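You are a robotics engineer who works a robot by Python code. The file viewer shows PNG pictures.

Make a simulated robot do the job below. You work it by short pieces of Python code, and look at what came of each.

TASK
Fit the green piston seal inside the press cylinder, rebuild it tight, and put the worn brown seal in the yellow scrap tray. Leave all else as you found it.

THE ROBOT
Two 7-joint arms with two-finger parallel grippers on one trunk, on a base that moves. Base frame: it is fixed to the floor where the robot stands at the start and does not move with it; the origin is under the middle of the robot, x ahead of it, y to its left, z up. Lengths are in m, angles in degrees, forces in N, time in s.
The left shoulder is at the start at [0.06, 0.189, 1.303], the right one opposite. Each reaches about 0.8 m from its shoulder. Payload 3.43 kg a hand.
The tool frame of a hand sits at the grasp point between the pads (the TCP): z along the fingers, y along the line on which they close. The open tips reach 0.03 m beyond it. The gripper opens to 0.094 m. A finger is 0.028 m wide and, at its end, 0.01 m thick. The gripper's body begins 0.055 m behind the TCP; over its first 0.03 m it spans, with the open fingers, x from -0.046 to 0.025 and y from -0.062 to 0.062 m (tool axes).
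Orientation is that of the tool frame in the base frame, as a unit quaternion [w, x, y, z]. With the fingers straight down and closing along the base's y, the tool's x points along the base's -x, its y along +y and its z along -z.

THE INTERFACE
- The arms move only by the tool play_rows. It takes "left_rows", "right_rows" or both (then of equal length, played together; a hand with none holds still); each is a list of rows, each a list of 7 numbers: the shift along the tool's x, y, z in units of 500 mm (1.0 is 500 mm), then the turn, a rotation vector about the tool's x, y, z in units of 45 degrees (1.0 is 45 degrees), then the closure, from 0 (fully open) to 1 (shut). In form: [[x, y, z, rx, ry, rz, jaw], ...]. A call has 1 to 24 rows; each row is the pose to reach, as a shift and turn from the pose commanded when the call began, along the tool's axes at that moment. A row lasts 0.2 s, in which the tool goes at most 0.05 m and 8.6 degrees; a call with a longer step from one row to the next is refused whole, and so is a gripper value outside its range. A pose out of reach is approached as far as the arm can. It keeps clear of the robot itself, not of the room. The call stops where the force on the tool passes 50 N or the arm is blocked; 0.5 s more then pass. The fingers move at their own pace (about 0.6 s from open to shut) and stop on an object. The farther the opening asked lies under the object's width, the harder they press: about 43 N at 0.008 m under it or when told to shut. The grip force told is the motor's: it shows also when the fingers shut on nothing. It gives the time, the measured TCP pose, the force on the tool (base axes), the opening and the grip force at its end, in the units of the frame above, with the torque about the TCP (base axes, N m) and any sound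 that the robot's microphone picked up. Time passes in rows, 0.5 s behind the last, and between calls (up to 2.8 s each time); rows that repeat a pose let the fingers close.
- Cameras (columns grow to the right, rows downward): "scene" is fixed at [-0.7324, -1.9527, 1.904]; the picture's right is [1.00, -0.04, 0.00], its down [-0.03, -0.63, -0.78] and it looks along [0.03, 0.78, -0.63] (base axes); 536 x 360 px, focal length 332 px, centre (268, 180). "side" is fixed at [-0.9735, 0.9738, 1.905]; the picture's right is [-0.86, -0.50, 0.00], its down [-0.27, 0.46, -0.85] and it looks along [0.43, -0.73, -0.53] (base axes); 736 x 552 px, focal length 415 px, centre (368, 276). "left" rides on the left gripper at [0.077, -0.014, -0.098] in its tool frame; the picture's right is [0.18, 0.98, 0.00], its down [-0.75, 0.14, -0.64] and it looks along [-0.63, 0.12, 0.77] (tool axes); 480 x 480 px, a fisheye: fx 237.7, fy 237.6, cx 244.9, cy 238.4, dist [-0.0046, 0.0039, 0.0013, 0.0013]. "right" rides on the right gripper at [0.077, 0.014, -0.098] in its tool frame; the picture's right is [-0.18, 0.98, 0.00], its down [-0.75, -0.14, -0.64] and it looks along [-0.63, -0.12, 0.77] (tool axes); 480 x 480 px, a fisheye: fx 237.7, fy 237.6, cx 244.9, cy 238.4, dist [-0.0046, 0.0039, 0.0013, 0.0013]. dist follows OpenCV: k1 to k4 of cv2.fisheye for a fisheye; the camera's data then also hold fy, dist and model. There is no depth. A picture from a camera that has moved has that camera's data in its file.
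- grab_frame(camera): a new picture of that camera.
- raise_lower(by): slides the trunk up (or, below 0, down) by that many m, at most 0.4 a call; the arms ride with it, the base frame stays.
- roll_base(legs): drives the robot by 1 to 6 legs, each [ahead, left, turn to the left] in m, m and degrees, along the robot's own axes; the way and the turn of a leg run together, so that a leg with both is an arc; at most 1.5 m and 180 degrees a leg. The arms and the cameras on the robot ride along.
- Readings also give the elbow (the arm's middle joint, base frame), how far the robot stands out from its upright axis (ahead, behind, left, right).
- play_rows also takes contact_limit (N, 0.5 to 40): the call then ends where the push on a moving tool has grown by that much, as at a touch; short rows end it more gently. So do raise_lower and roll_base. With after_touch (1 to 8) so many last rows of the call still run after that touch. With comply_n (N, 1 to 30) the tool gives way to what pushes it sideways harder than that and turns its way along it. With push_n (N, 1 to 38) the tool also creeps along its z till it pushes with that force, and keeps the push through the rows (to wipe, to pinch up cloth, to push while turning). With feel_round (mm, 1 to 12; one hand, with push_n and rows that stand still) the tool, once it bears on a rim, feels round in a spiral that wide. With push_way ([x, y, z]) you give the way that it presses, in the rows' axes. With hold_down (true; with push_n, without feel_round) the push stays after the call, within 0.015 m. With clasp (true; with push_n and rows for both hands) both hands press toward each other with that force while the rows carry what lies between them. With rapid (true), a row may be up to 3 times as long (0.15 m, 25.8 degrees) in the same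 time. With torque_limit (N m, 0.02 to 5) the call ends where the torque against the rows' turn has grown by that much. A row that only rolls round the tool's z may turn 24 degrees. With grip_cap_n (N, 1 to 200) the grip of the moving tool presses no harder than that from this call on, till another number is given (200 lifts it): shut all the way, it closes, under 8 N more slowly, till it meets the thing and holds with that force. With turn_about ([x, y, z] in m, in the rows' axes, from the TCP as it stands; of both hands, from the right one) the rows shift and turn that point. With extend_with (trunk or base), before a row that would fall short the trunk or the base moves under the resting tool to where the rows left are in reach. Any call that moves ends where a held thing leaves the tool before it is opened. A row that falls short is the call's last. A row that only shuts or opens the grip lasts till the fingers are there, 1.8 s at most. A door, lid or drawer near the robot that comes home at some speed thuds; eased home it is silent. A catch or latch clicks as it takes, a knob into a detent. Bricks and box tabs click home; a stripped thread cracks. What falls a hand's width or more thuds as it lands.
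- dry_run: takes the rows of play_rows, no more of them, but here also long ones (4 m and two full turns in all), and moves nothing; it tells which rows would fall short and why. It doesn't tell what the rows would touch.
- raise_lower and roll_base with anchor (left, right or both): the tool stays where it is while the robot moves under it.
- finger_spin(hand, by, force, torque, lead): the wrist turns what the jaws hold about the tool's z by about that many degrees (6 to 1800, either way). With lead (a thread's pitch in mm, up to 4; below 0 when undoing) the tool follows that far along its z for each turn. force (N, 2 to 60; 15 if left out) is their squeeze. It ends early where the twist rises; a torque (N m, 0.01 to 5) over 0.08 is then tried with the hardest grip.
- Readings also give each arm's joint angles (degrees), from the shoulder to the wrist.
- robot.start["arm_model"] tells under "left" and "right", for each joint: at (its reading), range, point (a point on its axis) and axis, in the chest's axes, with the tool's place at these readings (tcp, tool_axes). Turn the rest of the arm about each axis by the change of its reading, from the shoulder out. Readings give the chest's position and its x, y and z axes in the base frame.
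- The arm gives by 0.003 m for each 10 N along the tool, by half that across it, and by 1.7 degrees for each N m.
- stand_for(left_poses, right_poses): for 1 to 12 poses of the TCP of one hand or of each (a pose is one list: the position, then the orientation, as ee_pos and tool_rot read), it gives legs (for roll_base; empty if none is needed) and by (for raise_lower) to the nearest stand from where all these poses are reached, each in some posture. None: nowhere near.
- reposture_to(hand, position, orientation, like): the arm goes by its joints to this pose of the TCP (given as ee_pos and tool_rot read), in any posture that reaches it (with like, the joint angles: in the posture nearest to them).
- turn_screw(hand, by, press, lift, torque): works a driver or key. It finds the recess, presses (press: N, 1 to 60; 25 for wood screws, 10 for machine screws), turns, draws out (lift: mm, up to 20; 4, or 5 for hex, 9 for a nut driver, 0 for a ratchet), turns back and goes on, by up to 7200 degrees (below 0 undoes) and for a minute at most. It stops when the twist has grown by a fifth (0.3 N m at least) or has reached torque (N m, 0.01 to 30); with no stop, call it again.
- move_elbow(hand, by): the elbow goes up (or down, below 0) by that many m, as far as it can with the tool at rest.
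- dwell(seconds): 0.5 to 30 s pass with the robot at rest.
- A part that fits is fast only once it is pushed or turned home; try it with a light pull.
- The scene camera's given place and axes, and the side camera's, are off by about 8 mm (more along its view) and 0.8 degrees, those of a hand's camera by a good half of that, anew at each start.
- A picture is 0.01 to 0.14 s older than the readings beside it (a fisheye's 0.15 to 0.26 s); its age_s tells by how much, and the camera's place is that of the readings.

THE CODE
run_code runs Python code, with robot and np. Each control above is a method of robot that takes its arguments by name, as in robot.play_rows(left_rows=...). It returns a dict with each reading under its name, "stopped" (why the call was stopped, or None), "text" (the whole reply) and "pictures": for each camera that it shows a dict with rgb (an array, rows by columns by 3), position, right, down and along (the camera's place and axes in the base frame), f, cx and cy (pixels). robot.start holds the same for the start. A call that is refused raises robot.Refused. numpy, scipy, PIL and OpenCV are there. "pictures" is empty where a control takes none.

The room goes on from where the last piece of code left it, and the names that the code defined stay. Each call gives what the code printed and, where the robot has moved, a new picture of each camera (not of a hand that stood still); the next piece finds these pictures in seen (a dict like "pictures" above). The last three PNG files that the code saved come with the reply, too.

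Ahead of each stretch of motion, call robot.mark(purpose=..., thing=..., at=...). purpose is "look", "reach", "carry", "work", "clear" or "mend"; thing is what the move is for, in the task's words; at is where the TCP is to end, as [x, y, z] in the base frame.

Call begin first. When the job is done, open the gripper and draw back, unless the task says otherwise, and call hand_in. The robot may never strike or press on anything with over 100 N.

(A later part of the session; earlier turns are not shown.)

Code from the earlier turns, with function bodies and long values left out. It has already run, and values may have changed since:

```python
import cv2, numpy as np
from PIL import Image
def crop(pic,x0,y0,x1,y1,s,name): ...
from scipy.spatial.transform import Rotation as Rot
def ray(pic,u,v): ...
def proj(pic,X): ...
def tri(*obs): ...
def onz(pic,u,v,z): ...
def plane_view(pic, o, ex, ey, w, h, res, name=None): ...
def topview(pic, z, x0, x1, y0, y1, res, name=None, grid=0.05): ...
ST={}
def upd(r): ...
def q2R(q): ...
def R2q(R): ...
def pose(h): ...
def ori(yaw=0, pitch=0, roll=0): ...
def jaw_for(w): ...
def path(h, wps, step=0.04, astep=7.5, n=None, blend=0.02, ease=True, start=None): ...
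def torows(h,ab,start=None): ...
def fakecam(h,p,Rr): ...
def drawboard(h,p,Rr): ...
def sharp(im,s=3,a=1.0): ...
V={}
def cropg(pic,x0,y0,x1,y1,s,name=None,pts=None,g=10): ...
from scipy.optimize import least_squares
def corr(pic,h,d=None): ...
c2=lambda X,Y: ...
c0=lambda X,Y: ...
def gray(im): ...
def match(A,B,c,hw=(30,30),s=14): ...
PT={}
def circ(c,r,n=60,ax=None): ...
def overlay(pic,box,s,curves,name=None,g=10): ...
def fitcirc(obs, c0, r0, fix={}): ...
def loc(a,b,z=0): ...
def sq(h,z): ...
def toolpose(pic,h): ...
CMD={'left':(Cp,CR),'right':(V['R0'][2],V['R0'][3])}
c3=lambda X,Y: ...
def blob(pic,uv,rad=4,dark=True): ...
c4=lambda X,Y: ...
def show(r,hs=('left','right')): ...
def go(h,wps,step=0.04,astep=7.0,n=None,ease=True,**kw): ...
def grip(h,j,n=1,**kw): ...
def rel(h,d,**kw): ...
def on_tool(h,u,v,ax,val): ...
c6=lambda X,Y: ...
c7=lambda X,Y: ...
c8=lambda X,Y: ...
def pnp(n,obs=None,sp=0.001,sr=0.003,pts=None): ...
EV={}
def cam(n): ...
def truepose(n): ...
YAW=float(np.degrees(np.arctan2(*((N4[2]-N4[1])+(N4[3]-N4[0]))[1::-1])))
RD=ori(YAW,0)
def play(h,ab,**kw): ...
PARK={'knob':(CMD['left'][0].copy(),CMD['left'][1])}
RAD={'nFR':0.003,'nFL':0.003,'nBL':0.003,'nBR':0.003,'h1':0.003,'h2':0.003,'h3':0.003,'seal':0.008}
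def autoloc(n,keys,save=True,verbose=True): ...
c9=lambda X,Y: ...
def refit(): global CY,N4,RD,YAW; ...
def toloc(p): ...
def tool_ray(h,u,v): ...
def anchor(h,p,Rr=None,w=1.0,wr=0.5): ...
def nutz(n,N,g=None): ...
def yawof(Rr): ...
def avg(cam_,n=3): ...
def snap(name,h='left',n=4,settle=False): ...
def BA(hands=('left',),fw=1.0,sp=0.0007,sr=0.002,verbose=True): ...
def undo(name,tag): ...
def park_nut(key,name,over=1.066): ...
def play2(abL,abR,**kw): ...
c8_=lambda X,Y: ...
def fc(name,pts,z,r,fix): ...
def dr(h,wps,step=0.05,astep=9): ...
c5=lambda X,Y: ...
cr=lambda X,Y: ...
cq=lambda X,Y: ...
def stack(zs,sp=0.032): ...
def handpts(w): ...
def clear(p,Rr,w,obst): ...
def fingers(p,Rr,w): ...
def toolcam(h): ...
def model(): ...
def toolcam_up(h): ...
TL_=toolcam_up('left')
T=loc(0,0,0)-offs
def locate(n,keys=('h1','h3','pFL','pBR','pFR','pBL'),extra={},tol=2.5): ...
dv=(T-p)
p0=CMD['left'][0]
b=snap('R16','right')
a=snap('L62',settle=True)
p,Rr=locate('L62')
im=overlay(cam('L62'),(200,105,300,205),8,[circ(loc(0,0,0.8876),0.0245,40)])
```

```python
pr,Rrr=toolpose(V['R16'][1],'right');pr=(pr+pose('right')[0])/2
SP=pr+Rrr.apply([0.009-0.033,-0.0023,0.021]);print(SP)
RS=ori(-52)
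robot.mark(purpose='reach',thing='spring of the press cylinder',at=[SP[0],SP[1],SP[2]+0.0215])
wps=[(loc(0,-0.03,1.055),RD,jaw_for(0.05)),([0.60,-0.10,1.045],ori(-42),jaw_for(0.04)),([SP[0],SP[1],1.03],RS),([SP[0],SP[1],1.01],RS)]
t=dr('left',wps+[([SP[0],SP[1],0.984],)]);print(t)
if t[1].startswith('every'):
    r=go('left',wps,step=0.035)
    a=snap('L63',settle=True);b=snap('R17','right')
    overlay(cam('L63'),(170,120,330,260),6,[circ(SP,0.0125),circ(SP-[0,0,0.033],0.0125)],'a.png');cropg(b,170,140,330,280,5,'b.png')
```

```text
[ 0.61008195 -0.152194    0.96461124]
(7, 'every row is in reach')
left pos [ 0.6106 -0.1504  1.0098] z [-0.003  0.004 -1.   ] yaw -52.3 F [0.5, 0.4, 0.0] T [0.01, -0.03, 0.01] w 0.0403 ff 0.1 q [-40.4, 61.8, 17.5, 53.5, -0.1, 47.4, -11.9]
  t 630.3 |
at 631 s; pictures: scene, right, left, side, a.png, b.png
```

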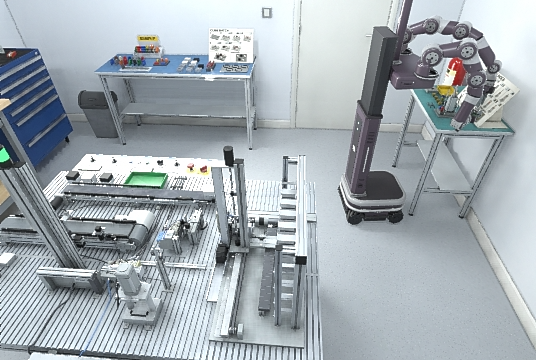

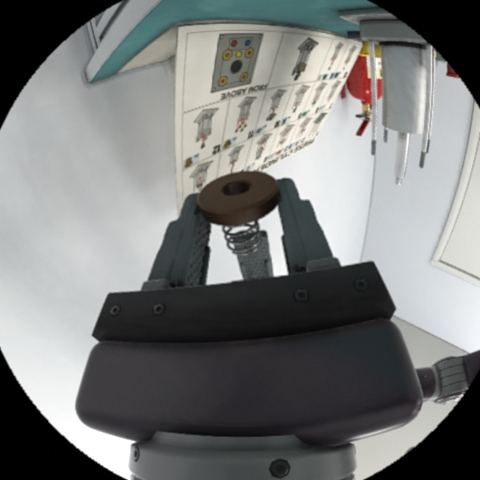

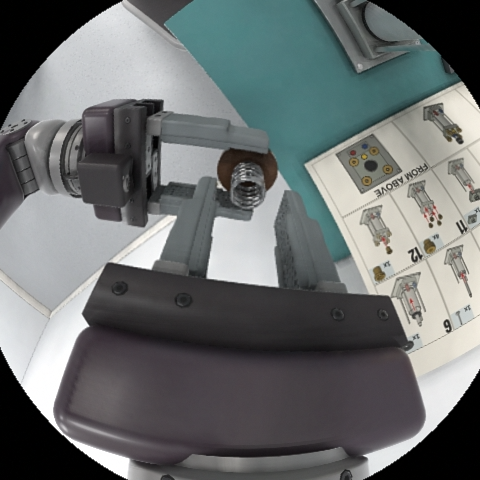

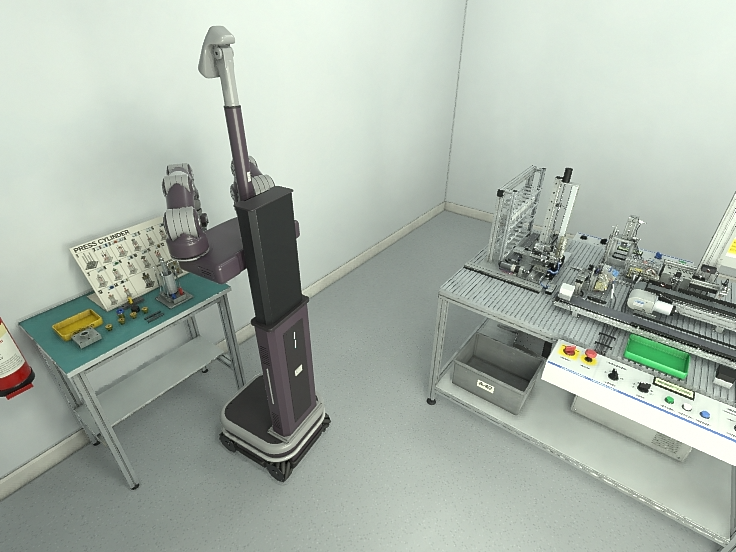

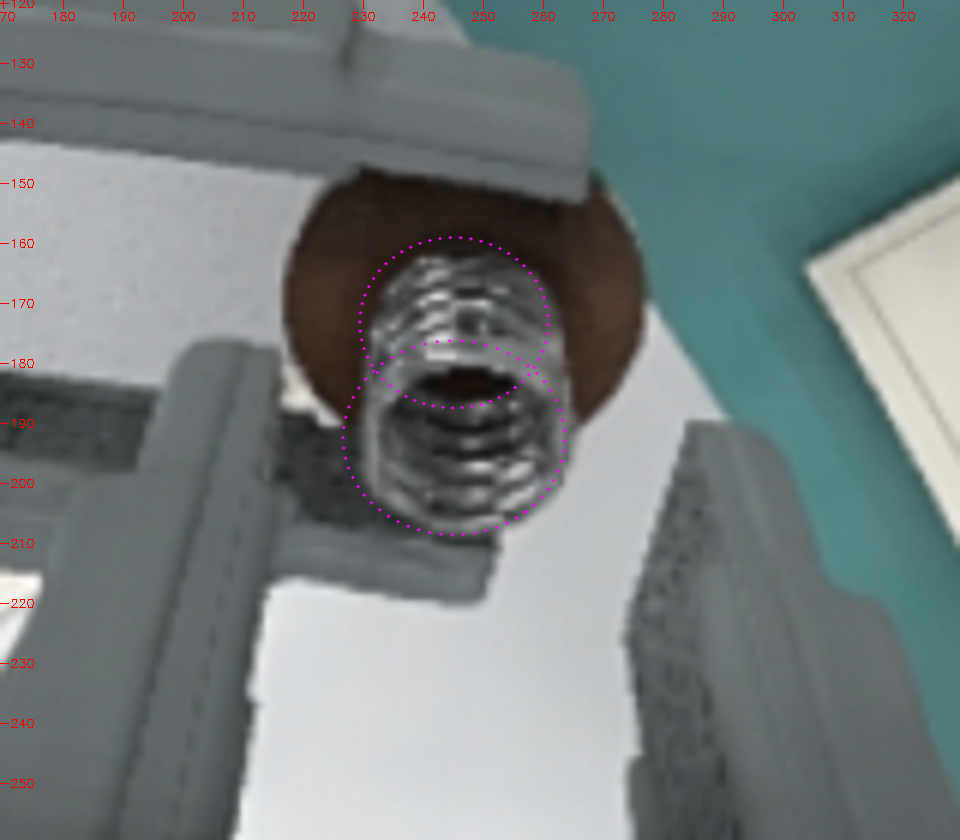

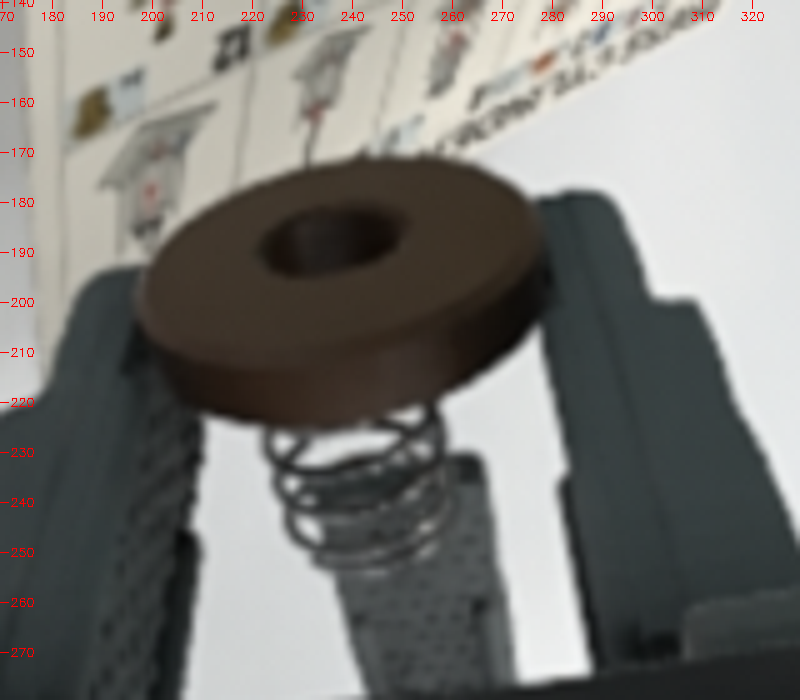

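```python
zt=pose('left')[0][2]-SP[2];q=on_tool('left',247.4,192.6,2,zt);print(q)
d=RS.apply([q[0],q[1],0]);p0=CMD['left'][0]
r=go('left',[(p0+d+[0,0,-0.01],),(p0+d+[0,0,-(zt-0.0205)],)],n=6,ease=False,contact_limit=3)
r=grip('left',1.0,n=2,grip_cap_n=10)
a=snap('L64');cropg(a,190,140,310,260,6,'a.png');
```

```text
[-0.00104163  0.00034546  0.04508876]
left pos [ 0.6096 -0.1508  0.9852] z [-0.003  0.004 -1.   ] yaw -52.3 F [0.2, 0.0, 0.0] T [-0.02, 0.01, -0.01] w 0.0403 ff 0.0 q [-40.5, 65.6, 17.4, 51.1, -0.1, 46.1, -11.8]
  t 632.5 | 
left pos [ 0.6095 -0.1506  0.9852] z [-0.002  0.001 -1.   ] yaw -52.2 F [0.2, 0.2, 0.3] T [-0.01, -0.02, 0.02] w 0.0243 ff 9.5 q [-40.4, 65.3, 17.6, 51.4, 0.0, 45.7, -11.9]
  t 634.2 |
at 634 s; pictures: scene, left, side, a.png
```

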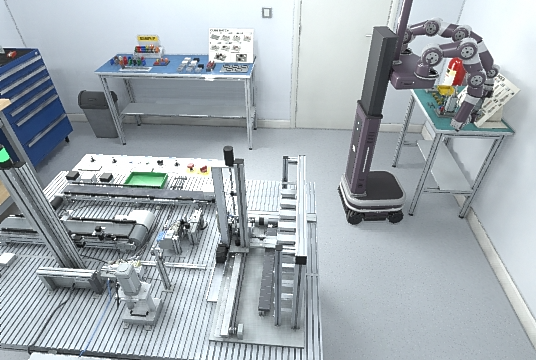

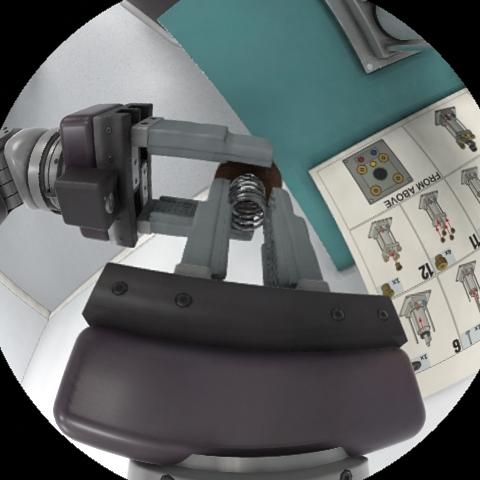

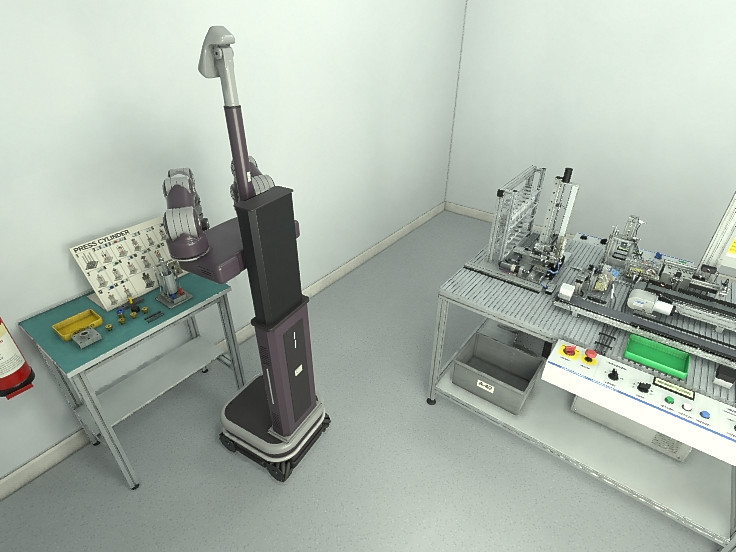

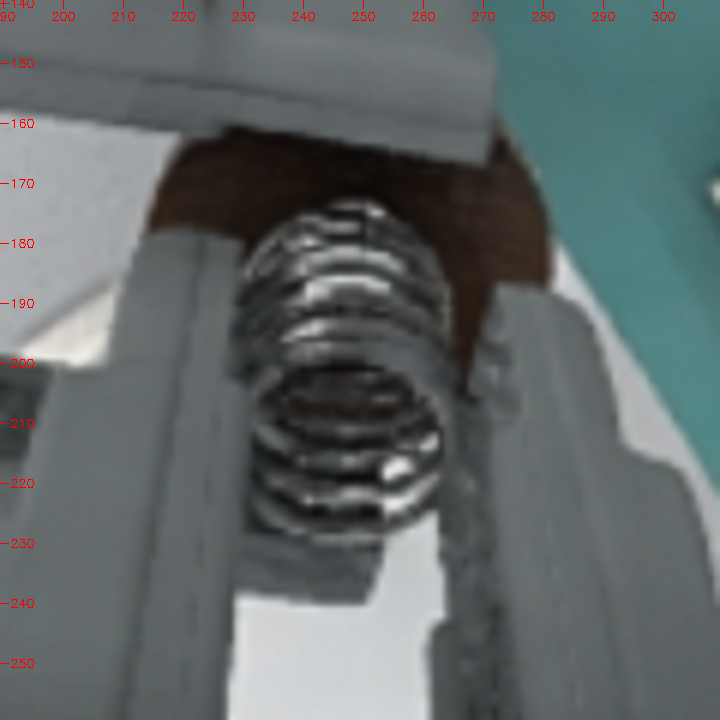

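```python
robot.mark(purpose='carry',thing='spring of the press cylinder',at=list(loc(0,0,0.9635)))
p0=CMD['left'][0]
r=go('left',[(p0+[0,0,0.05],),([0.598,-0.06,1.075],ori(-32)),(loc(0,-0.01,1.078),RD),(loc(0,0,1.066),RD)],step=0.035)
a=snap('L65',settle=True);b=snap('R18','right');p,Rr=locate('L65')
overlay(cam('L65'),(190,110,310,250),6,model()+[circ(p+Rr.apply([0,0,z]),0.012) for z in(0.0205,0.0535)],'a.png');cropg(b,370,140,450,240,6,'b.png');
```

```text
left pos [0.5853 0.0805 1.0639] z [-0.004  0.002 -1.   ] yaw -7.2 F [0.2, 0.0, -0.5] T [0.02, -0.01, -0.01] w 0.0243 ff 10.2 q [-16.1, 27.5, 34.1, 89.7, 0.0, 28.8, 8.9]
  t 636.8 | 
L65 true [0.5859 0.0804 1.062 ] loc [-1.6  1.2] minus CMD mm [-1.5  1.4 -4. ] rot [0.1  0.3  0.05] res 0.14 ['h1', 'h3', 'pFL', 'pBR', 'pFR', 'pBL']
at 637 s; pictures: scene, right, left, side, a.png, b.png
```

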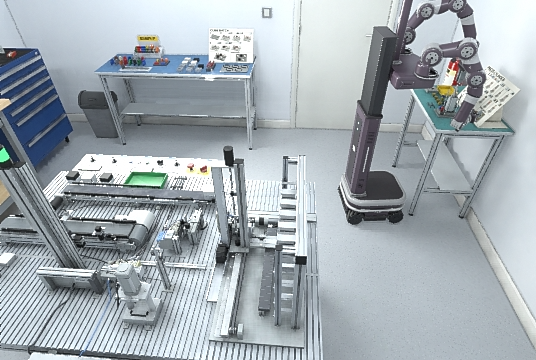

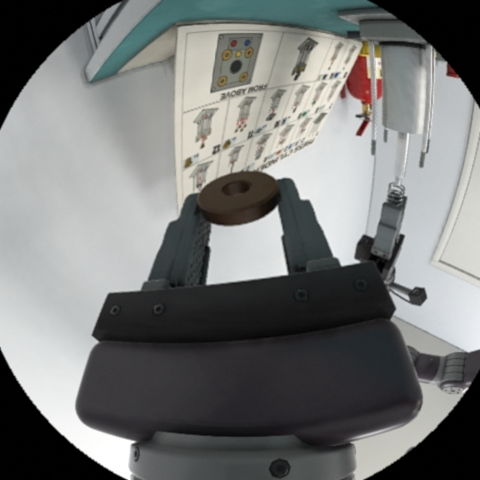

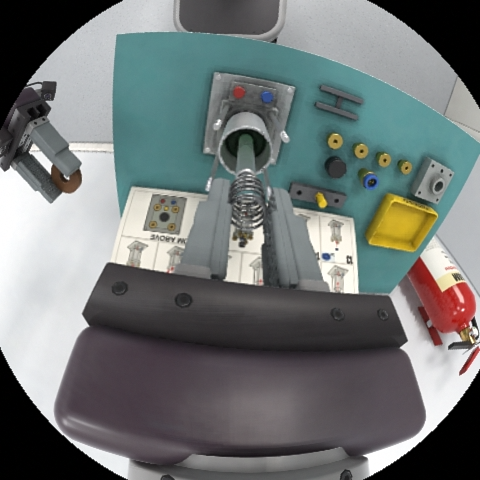

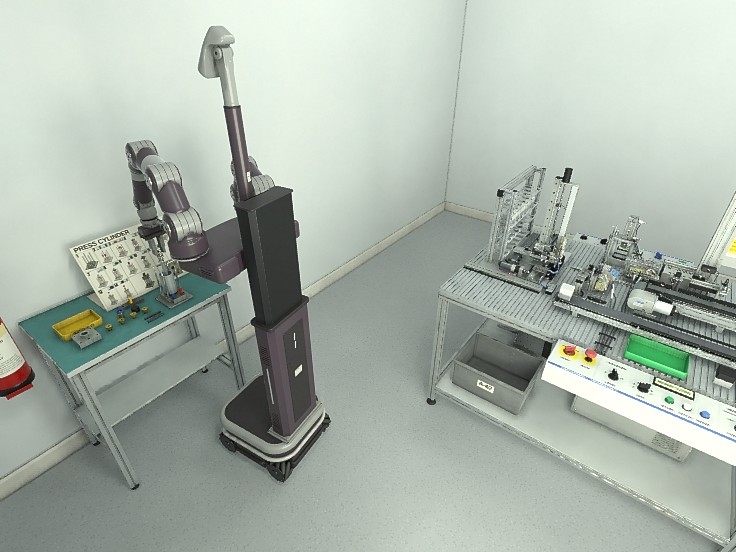

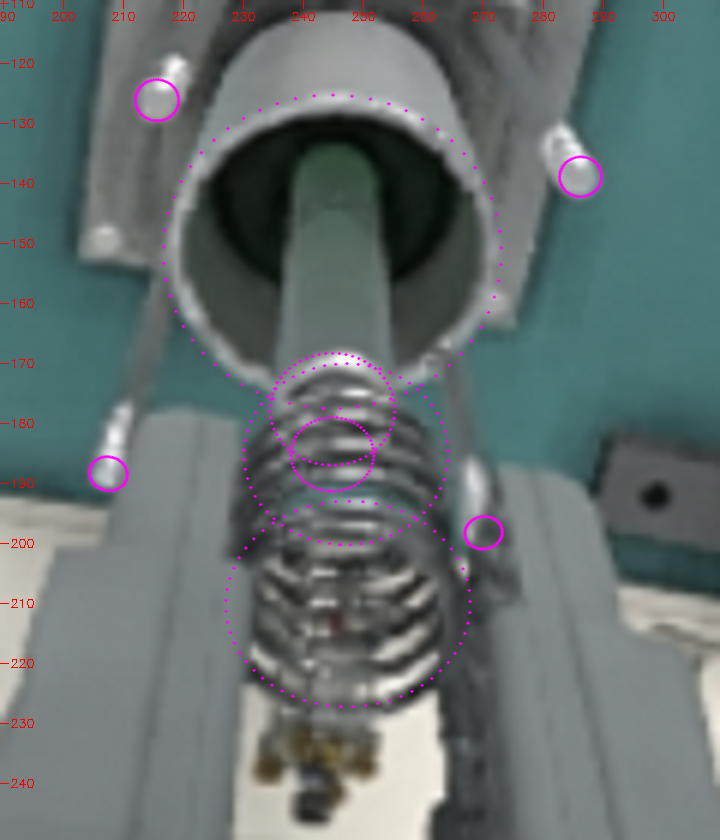

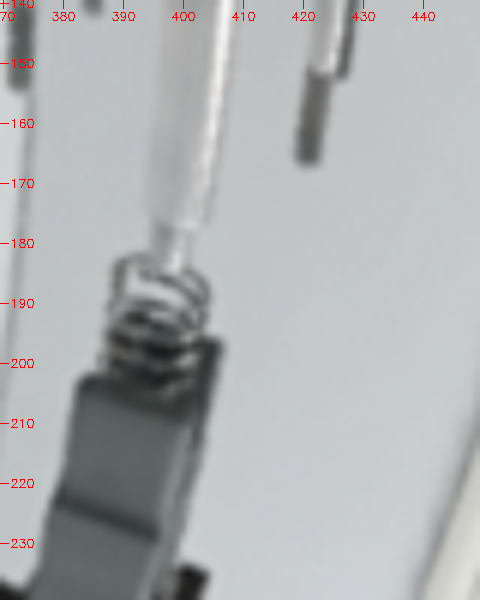

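```python
anchor('left',p,Rr,w=1.0,wr=0.5)
T=loc(-0.0012,0.0002,0)
r=go('left',[([T[0],T[1],1.054],RD),([T[0],T[1],1.024],RD)],n=8,ease=False,contact_limit=3)
if not r['stopped']:
    r=go('left',[([T[0],T[1],0.9645],RD)],step=0.015)
    a=snap('L66');cropg(a,170,110,330,280,4,'a.png')
```

```text
left pos [0.5865 0.0785 1.0279] z [ 0.002  0.004 -1.   ] yaw -7.1 F [-0.3, 0.5, -0.2] T [0.01, 0.04, 0.01] w 0.0243 ff 10.1 q [-16.4, 32.5, 35.7, 86.9, -0.5, 24.6, 9.6]
  t 639.4 | 
left pos [0.5864 0.0786 0.9683] z [ 0.002  0.004 -1.   ] yaw -7.1 F [-0.7, -0.8, -0.2] T [-0.01, 0.05, -0.02] w 0.0243 ff 9.8 q [-16.3, 41.5, 37.6, 81.6, -0.6, 19.1, 9.6]
  t 640.7 |
at 641 s; pictures: scene, left, side, a.png
```

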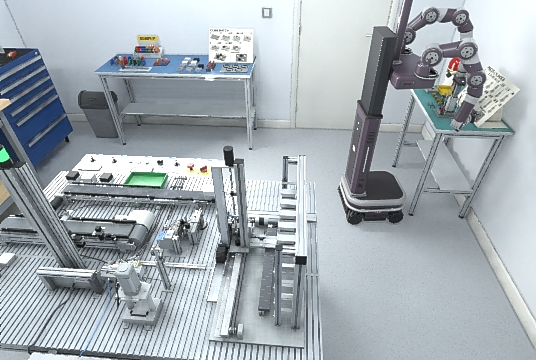

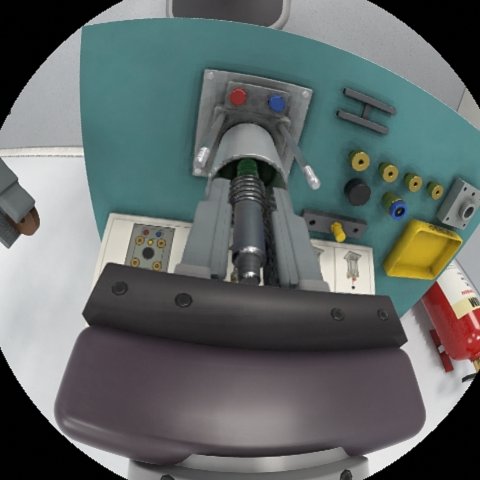

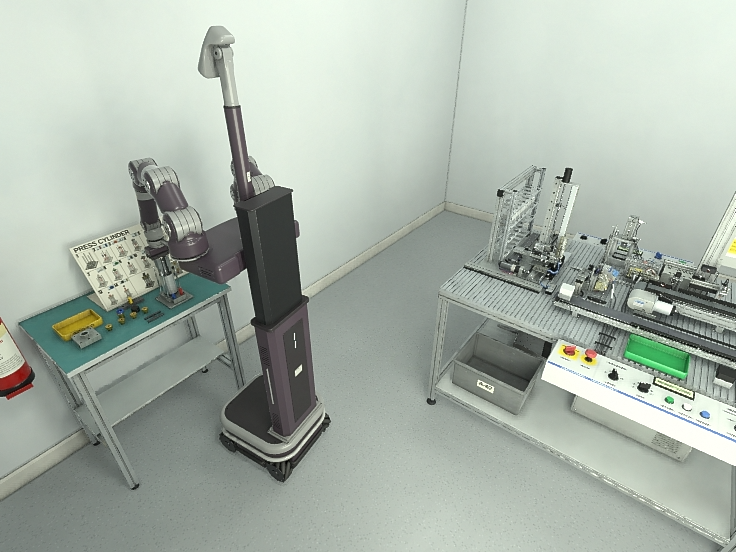

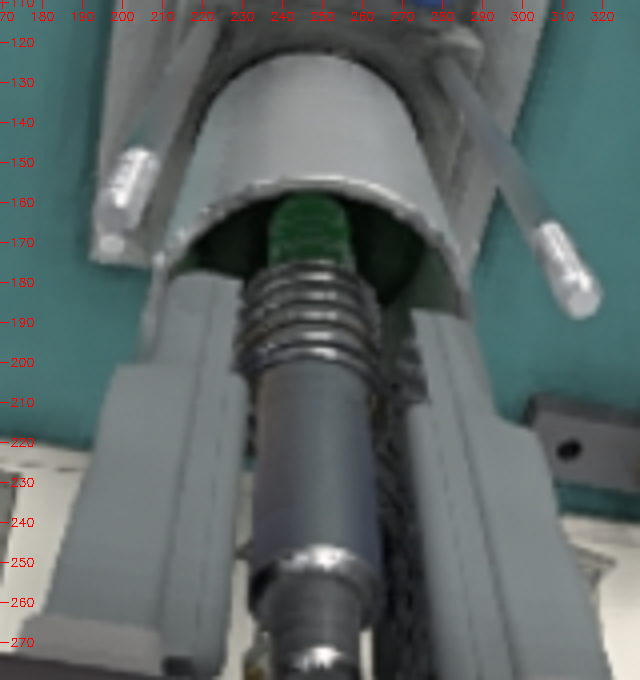

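```python
anchor('left',np.array([CMD['left'][0][0],CMD['left'][0][1],0.9678]))
robot.mark(purpose='clear',thing='spring of the press cylinder',at=list(loc(0,0,1.045)))
p0=CMD['left'][0]-[0,0,0.004]
r=play('left',[(p0,RD,1.0),(p0,RD,jaw_for(0.036)),(p0,RD,jaw_for(0.036))]);show(r,('left',))
r=go('left',[(loc(0,0,1.0),RD),(loc(0,0,1.045),RD,jaw_for(0.05))],step=0.025)
a=snap('L67',settle=True);p,Rr=locate('L67')
g=lambda im:(255*(im/255.)**0.6).astype(np.uint8)
Image.fromarray(np.hstack([g(cropg(V['L47'][1],210,115,290,205,7)),g(cropg(a,210,115,290,205,7))])).save('b.png')
```

```text
left pos [0.5869 0.0797 0.9647] z [ 0.002  0.004 -1.   ] yaw -7.1 F [-0.1, -0.3, 1.0] T [0.01, -0.01, -0.01] w 0.0362 ff 0.1 q [-16.4, 42.3, 37.6, 81.0, -0.7, 18.8, 9.7]
  t 641.5 | 
left pos [0.5877 0.0801 1.0461] z [ 0.     0.004 -1.   ] yaw -7.1 F [-0.4, -0.1, 0.4] T [-0.02, -0.03, -0.01] w 0.0505 ff 0.0 q [-16.3, 30.1, 34.7, 88.1, -0.5, 26.9, 9.5]
  t 643.2 | 
L67 true [0.5893 0.0792 1.0456] loc [1.8 0.4] minus CMD mm [1.9 0.2 0.6] rot [ 0.16  0.08 -0.01] res 0.46 ['h3', 'pFL', 'pBR', 'pFR', 'pBL']
at 644 s; pictures: scene, left, side, b.png
```

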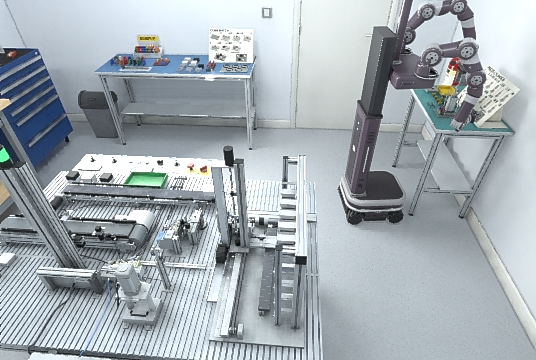

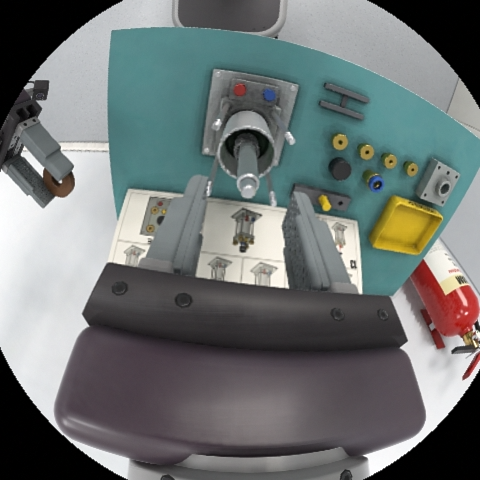

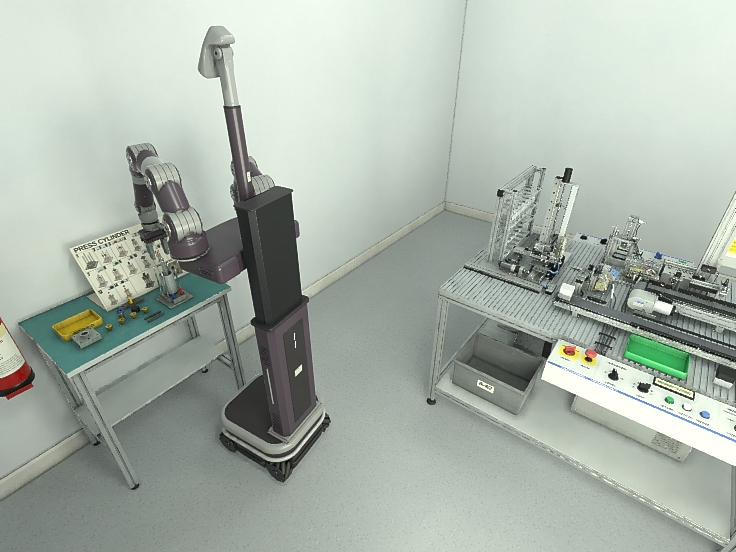

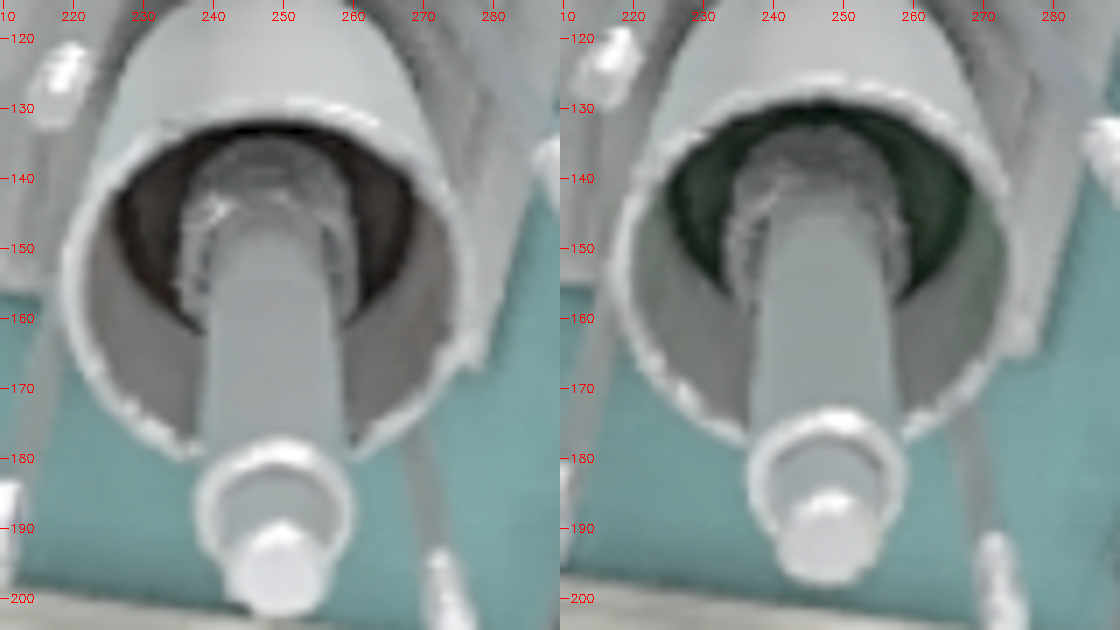

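```python
anchor('left',p,Rr,w=0.6,wr=0.5)
CPk=PARK['cap'][0].copy()
robot.mark(purpose='reach',thing='end cap of the press cylinder',at=list(CPk))
r=go('left',[(loc(0,0.07,1.055),RD,jaw_for(0.07)),(loc(-0.005,0.27,0.99),RD,0),([CPk[0],CPk[1],0.92],),([CPk[0],CPk[1],0.878],)],step=0.04)
a=snap('L68',settle=True)
HOL={'FR':(200,157.8),'FL':(312.7,178),'BR':(193,245.5),'BL':(282.5,258),'P':(257.5,168.3)}
CAPM={'FR':(-.03,-.03),'FL':(-.03,.03),'BR':(.03,-.03),'BL':(.03,.03),'P':(-0.029,0)}
def cap_in_tool(n,g,keys=('FR','FL','BR','BL','P')):
    # g=(x,y,z,yaw) of the cap's top face in the level hand frame (x ahead, y left, z up)
    def pts(v): 
        Rz=Rot.from_euler('zxy',[v[3],v[4],v[5]]);return np.array([Rz.apply([*CAPM[k_],0])+v[:3] for k_ in keys])
    v=np.r_[g,0,0]
    for it in range(2):
        uv=[blob(V[n][1],q,int(0.0045*238/np.linalg.norm(X-TL_['position'])+2.5)) for q,X in zip(proj(TL_,pts(v)),pts(v))]
        s=least_squares(lambda v:np.r_[(proj(TL_,pts(v))-uv).ravel()/0.3,v[4:]/0.02],v,x_scale=0.001);v=s.x
    print(n,'cap in hand mm',np.round(v[:3]*1000,2),'yaw,roll,pitch',np.round(np.degrees(v[3:]),2),'res',round(float(np.abs(s.fun).max()*0.3),2));return v
v0=cap_in_tool('L44',[0,0,-0.0167,0]);v=cap_in_tool('L46',[0,0,-0.0167,0])
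v=cap_in_tool('L68',[0,0,-0.055,0])
cropg(a,170,100,330,260,4,'a.png');
```

```text
left pos [0.6283 0.4486 0.8784] z [ 0.002 -0.002 -1.   ] yaw -7.3 F [0.1, 0.0, 0.4] T [-0.04, -0.01, -0.01] w 0.0938 ff 0.1 q [31.7, 76.2, 21.2, 47.6, 0.3, 34.7, -39.3]
  t 647.5 | 
L44 cap in hand mm [  0.14  -0.14 -16.71] yaw,roll,pitch [-0.04  0.2  -0.08] res 0.07
L46 cap in hand mm [  0.03  -0.21 -16.62] yaw,roll,pitch [-0.07  0.15 -0.01] res 0.14
L68 cap in hand mm [-2.850e+00 -4.000e-02 -5.431e+01] yaw,roll,pitch [0.05 0.13 0.23] res 0.08
at 648 s; pictures: scene, right, left, side, a.png
```

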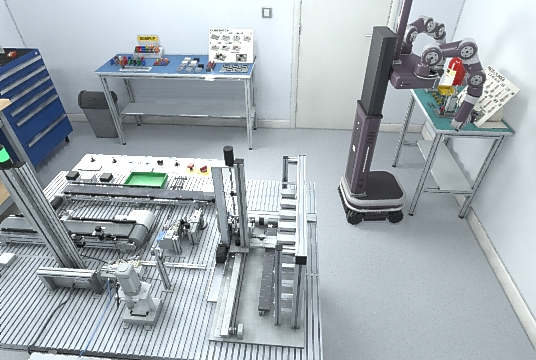

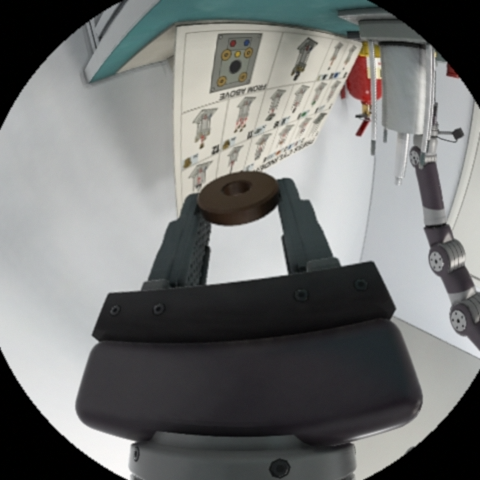

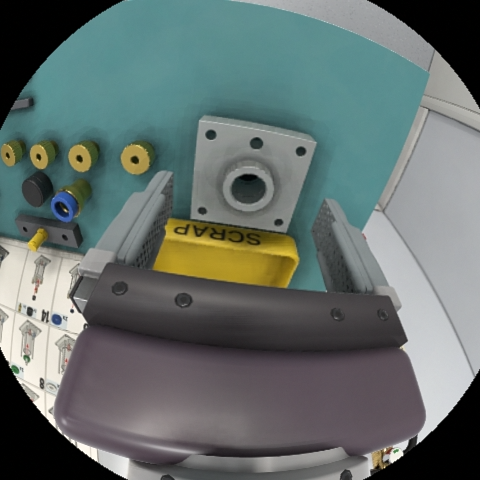

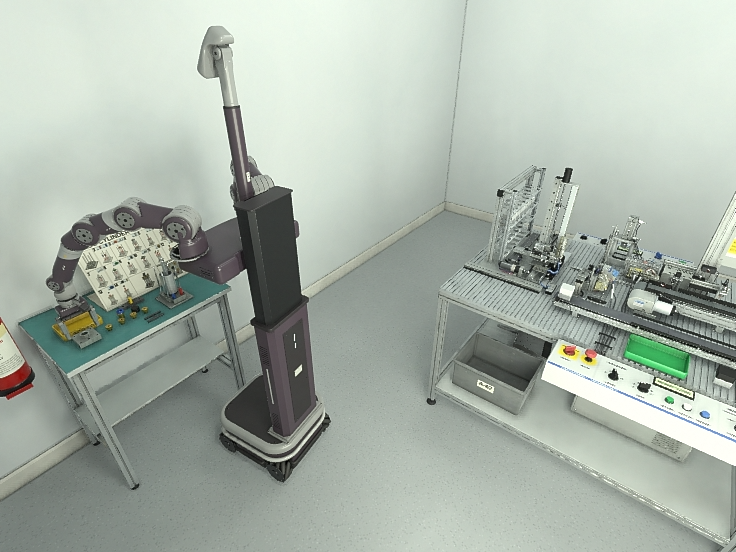

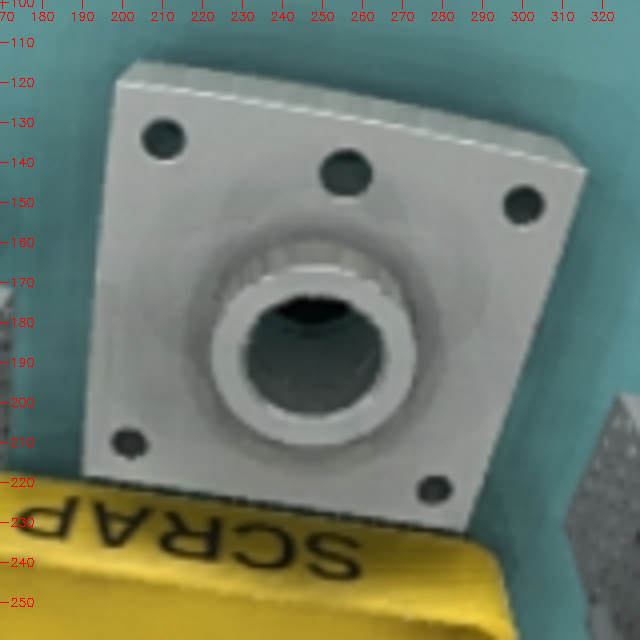

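```python
Rz_=Rot.from_euler('z',YAW,degrees=True)
d=Rz_.apply([v[0],v[1],0]);p0=CMD['left'][0]
r=go('left',[(p0+d+[0,0,-0.015],RD,0),(p0+d+[0,0,v[2]+0.0167],RD,jaw_for(0.088))],step=0.013)
r=grip('left',1.0,n=2,grip_cap_n=30)
robot.mark(purpose='carry',thing='end cap of the press cylinder',at=list(loc(0,0,0.9647)))
p0=CMD['left'][0]
r=go('left',[(p0+[0,0,0.07],RD),(loc(-0.005,0.24,1.02),),(loc(0,0.09,1.072),),(loc(0,0.008,1.072),),(loc(0,0,1.058),)],step=0.035)
a=snap('L69',settle=True);v=cap_in_tool('L69',[0,0,-0.0167,0]);p,Rr=locate('L69',keys=('pFL','pBR','pFR','pBL'))
overlay(cam('L69'),(170,60,330,200),6,model()+[circ(PT[k_],0.003) for k_ in('bR','bL')],'a.png');
```

```text
left pos [0.6246 0.4486 0.839 ] z [ 0.006 -0.004 -1.   ] yaw -7.2 F [-0.3, 0.2, -1.9] T [-0.02, 0.0, 0.03] w 0.0876 ff 0.1 q [32.1, 84.7, 18.7, 41.7, 0.8, 34.6, -40.2]
  t 649.2 | 
left pos [0.6245 0.4481 0.8387] z [ 0.004 -0.006 -1.   ] yaw -7.3 F [0.2, -1.9, 1.5] T [-0.01, -0.01, 0.01] w 0.0777 ff 26.0 q [32.1, 84.9, 18.6, 41.6, 0.8, 34.8, -40.2]
  t 650.3 | 
left pos [0.5893 0.0794 1.0583] z [ 0.002 -0.006 -1.   ] yaw -7.3 F [0.2, 0.5, -2.8] T [0.01, -0.01, 0.01] w 0.0777 ff 26.3 q [-16.2, 28.1, 34.6, 88.6, 0.5, 28.3, 8.4]
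  t 654.5 | 
L69 cap in hand mm [  1.25  -0.2  -15.42] yaw,roll,pitch [-0.14  0.35  0.27] res 0.13
L69 true [0.5888 0.0775 1.0588] loc [ 1.5 -1.4] minus CMD mm [ 1.4 -1.5  0.8] rot [-0.31 -0.14 -0.06] res 0.28 ['pFL', 'pBR', 'pFR', 'pBL']
at 655 s; pictures: scene, right, left, side, a.png
```

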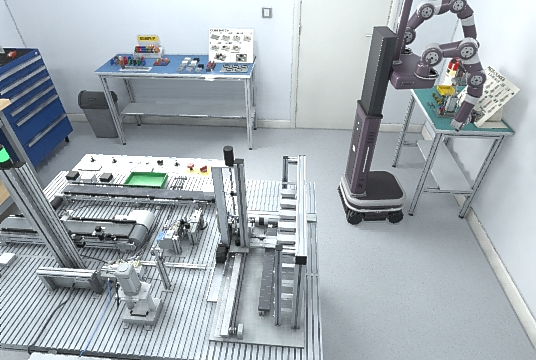

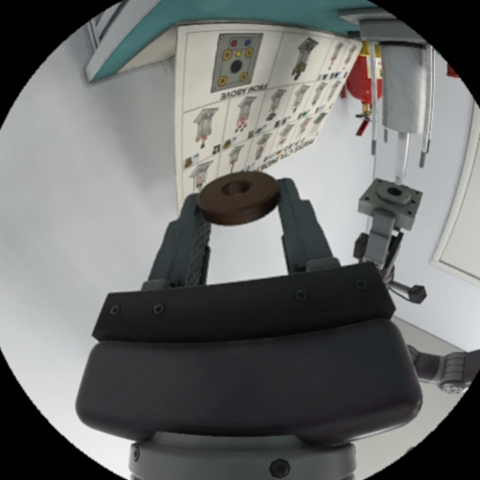

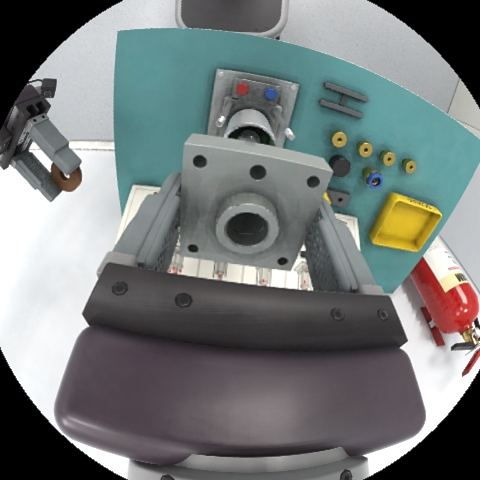

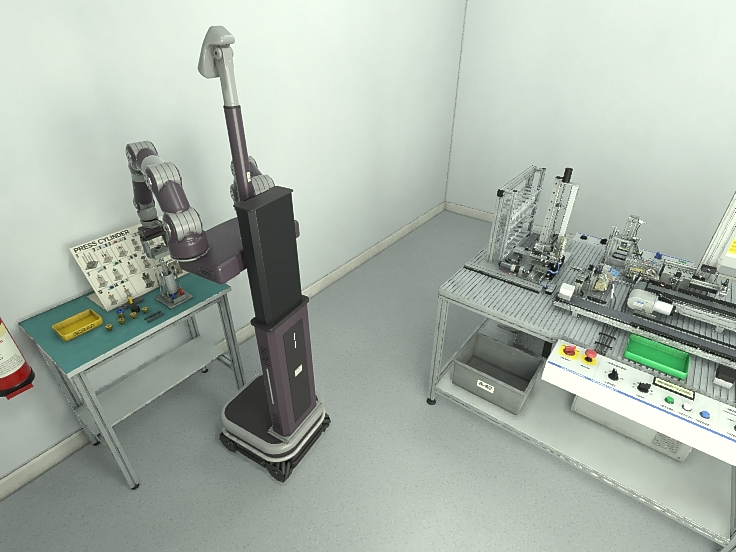

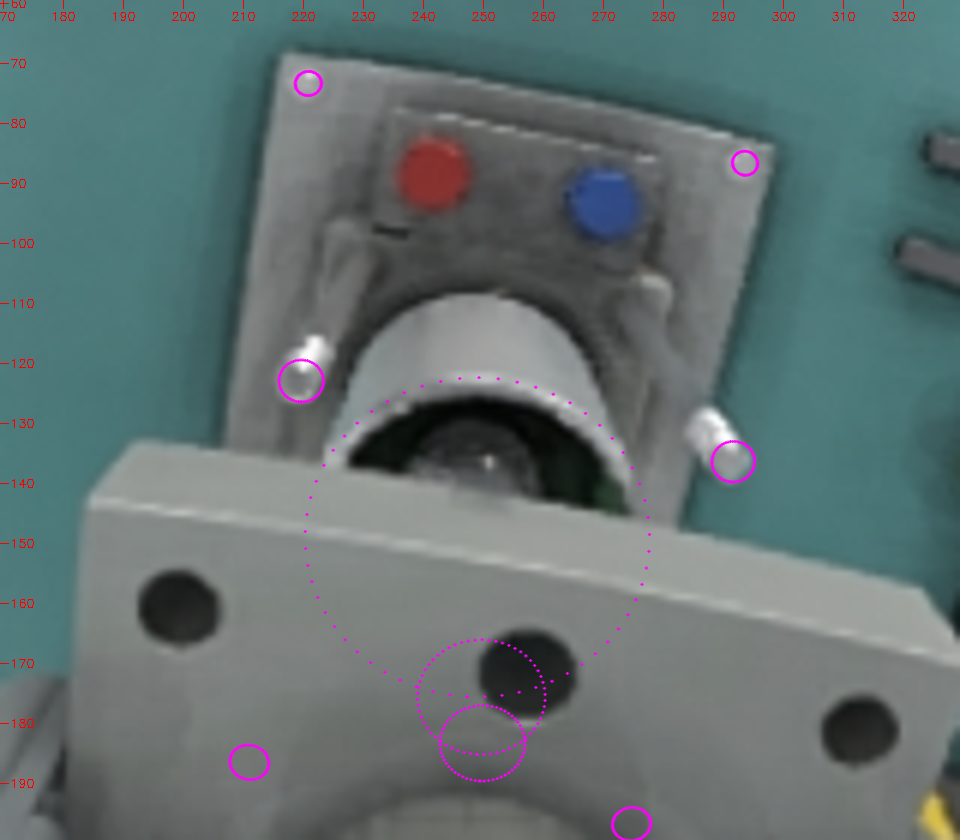

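```python
anchor('left',p,Rr,w=0.85,wr=0.6)
T=loc(-0.00125,0.00025,0)
r=go('left',[([T[0],T[1],1.047],RD),([T[0],T[1],1.0025],RD)],step=0.012)
a=snap('L70',settle=True);v=cap_in_tool('L70',v[:4])
ex_={k_:blob(a,proj(cam('L70'),PT[k_]),3,dark=False) for k_ in('bR','bL')}
p,Rr=locate('L70',keys=('pFL','pBR','pFR','pBL'),extra=ex_);print(ST['left_mean force'],(p-T)[:2]*1000)
Image.fromarray(np.vstack([overlay(cam('L70'),(170,60,330,160),6,model()+[circ(PT[k_],0.003) for k_ in('bR','bL')]),cropg(V['L44'][1],170,110,330,160,6)])).save('a.png')
b=snap('R19','right');cropg(b,360,110,450,200,7,'b.png');
```

```text
left pos [0.5845 0.0793 1.0027] z [ 0.     0.004 -1.   ] yaw -7.2 F [0.3, -0.4, -3.5] T [0.0, 0.02, -0.03] w 0.0777 ff 25.8 q [-16.4, 35.8, 37.2, 84.7, -0.7, 22.1, 9.6]
  t 656.7 | 
L70 cap in hand mm [  1.28  -0.18 -15.42] yaw,roll,pitch [-0.14  0.37  0.31] res 0.11
L70 true [0.5868 0.0804 1.002 ] loc [-0.7  1.3] minus CMD mm [ 0.6  1.  -0.5] rot [0.03 0.01 0.09] res 0.8 ['bR', 'bL', 'pFL', 'pBR', 'pFR', 'pBL']
[0.01, 0.1, -3.3] [0.63519497 1.01884376]
at 657 s; pictures: scene, left, side, a.png, b.png
```

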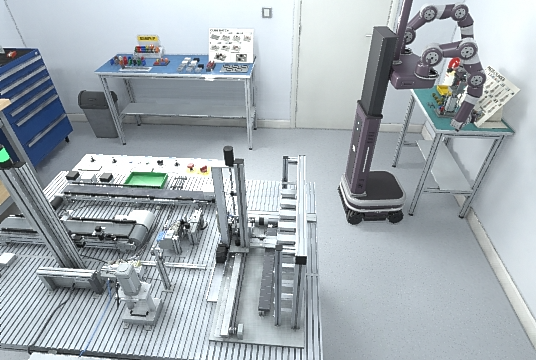

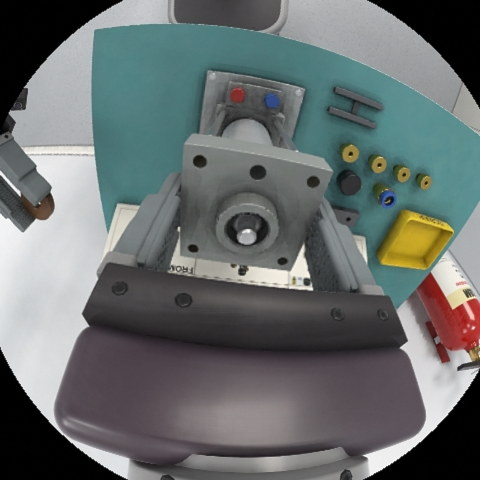

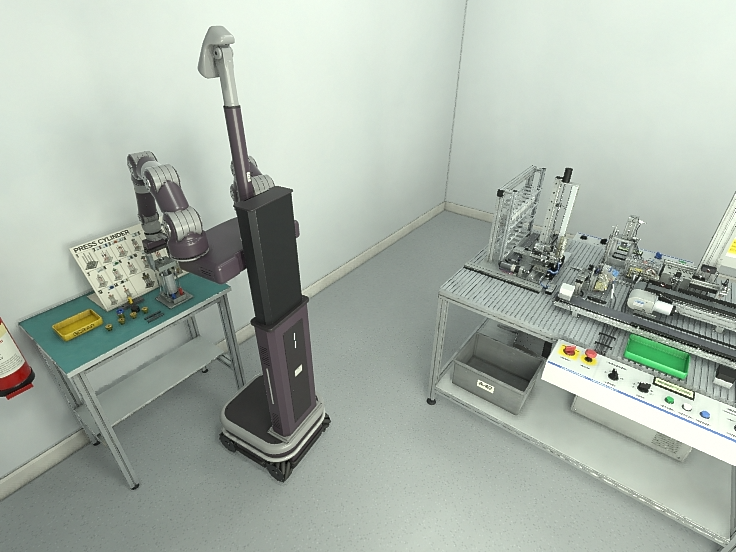

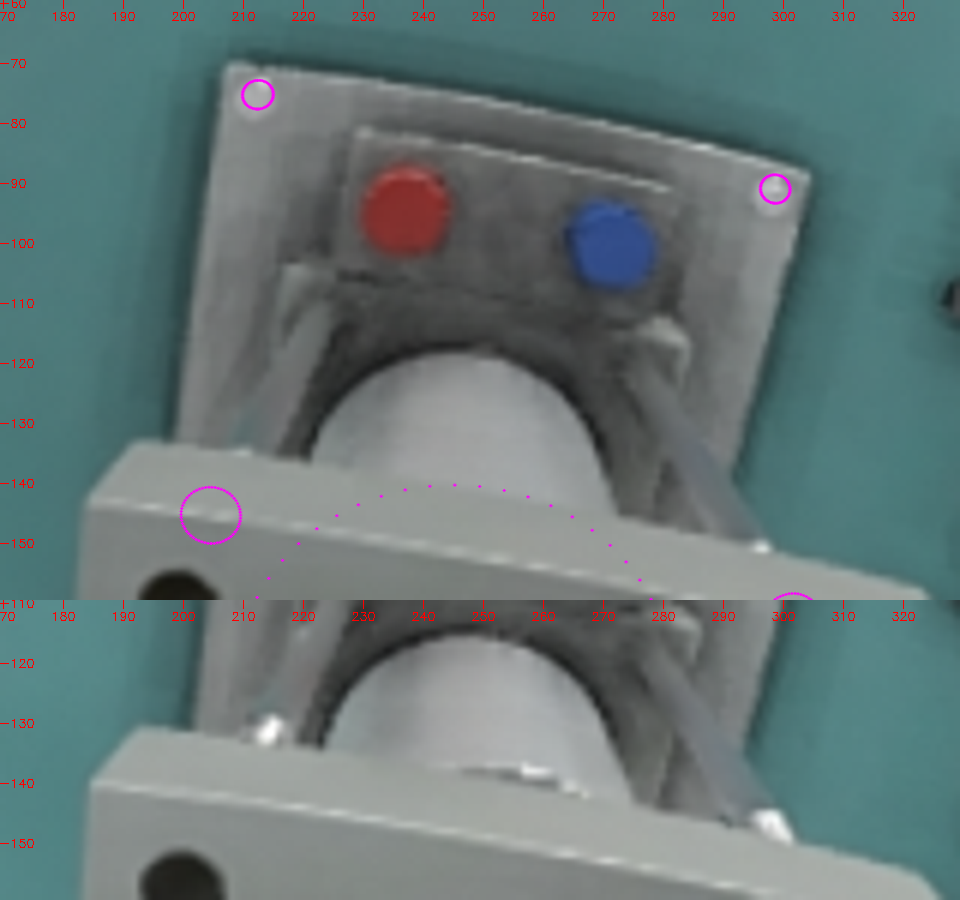

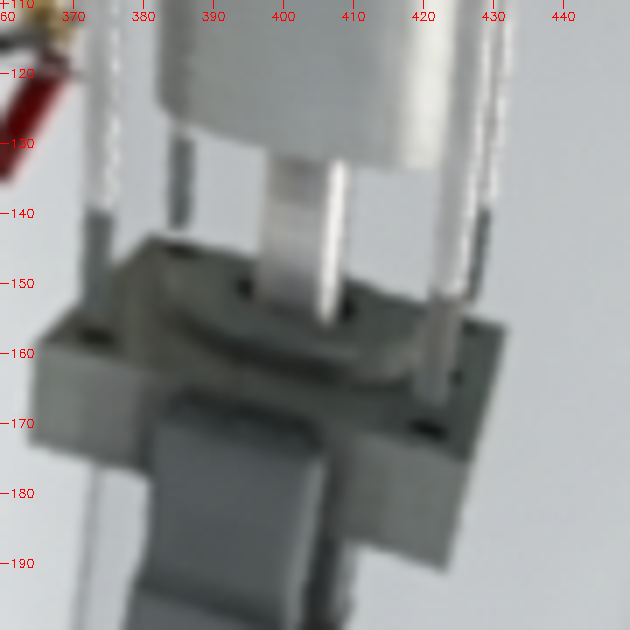

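```python
p0=CMD['left'][0];dv=np.array([-0.0004,-0.0008,0])
r=go('left',[(p0+dv+[0,0,-0.003],),(p0+dv+[0,0,-0.018],)],n=7,ease=False,contact_limit=5)
b=snap('R20','right');cropg(b,360,110,450,200,5,'b.png');
```

```text
left pos [0.5854 0.0795 0.9831] z [ 0.006  0.002 -1.   ] yaw -7.2 F [2.4, -0.4, -2.5] T [-0.02, -0.08, 0.08] w 0.0777 ff 26.0 q [-16.5, 38.6, 37.9, 83.1, -0.7, 20.1, 9.9]
  t 658.9 |
at 659 s; pictures: scene, left, side, b.png
```

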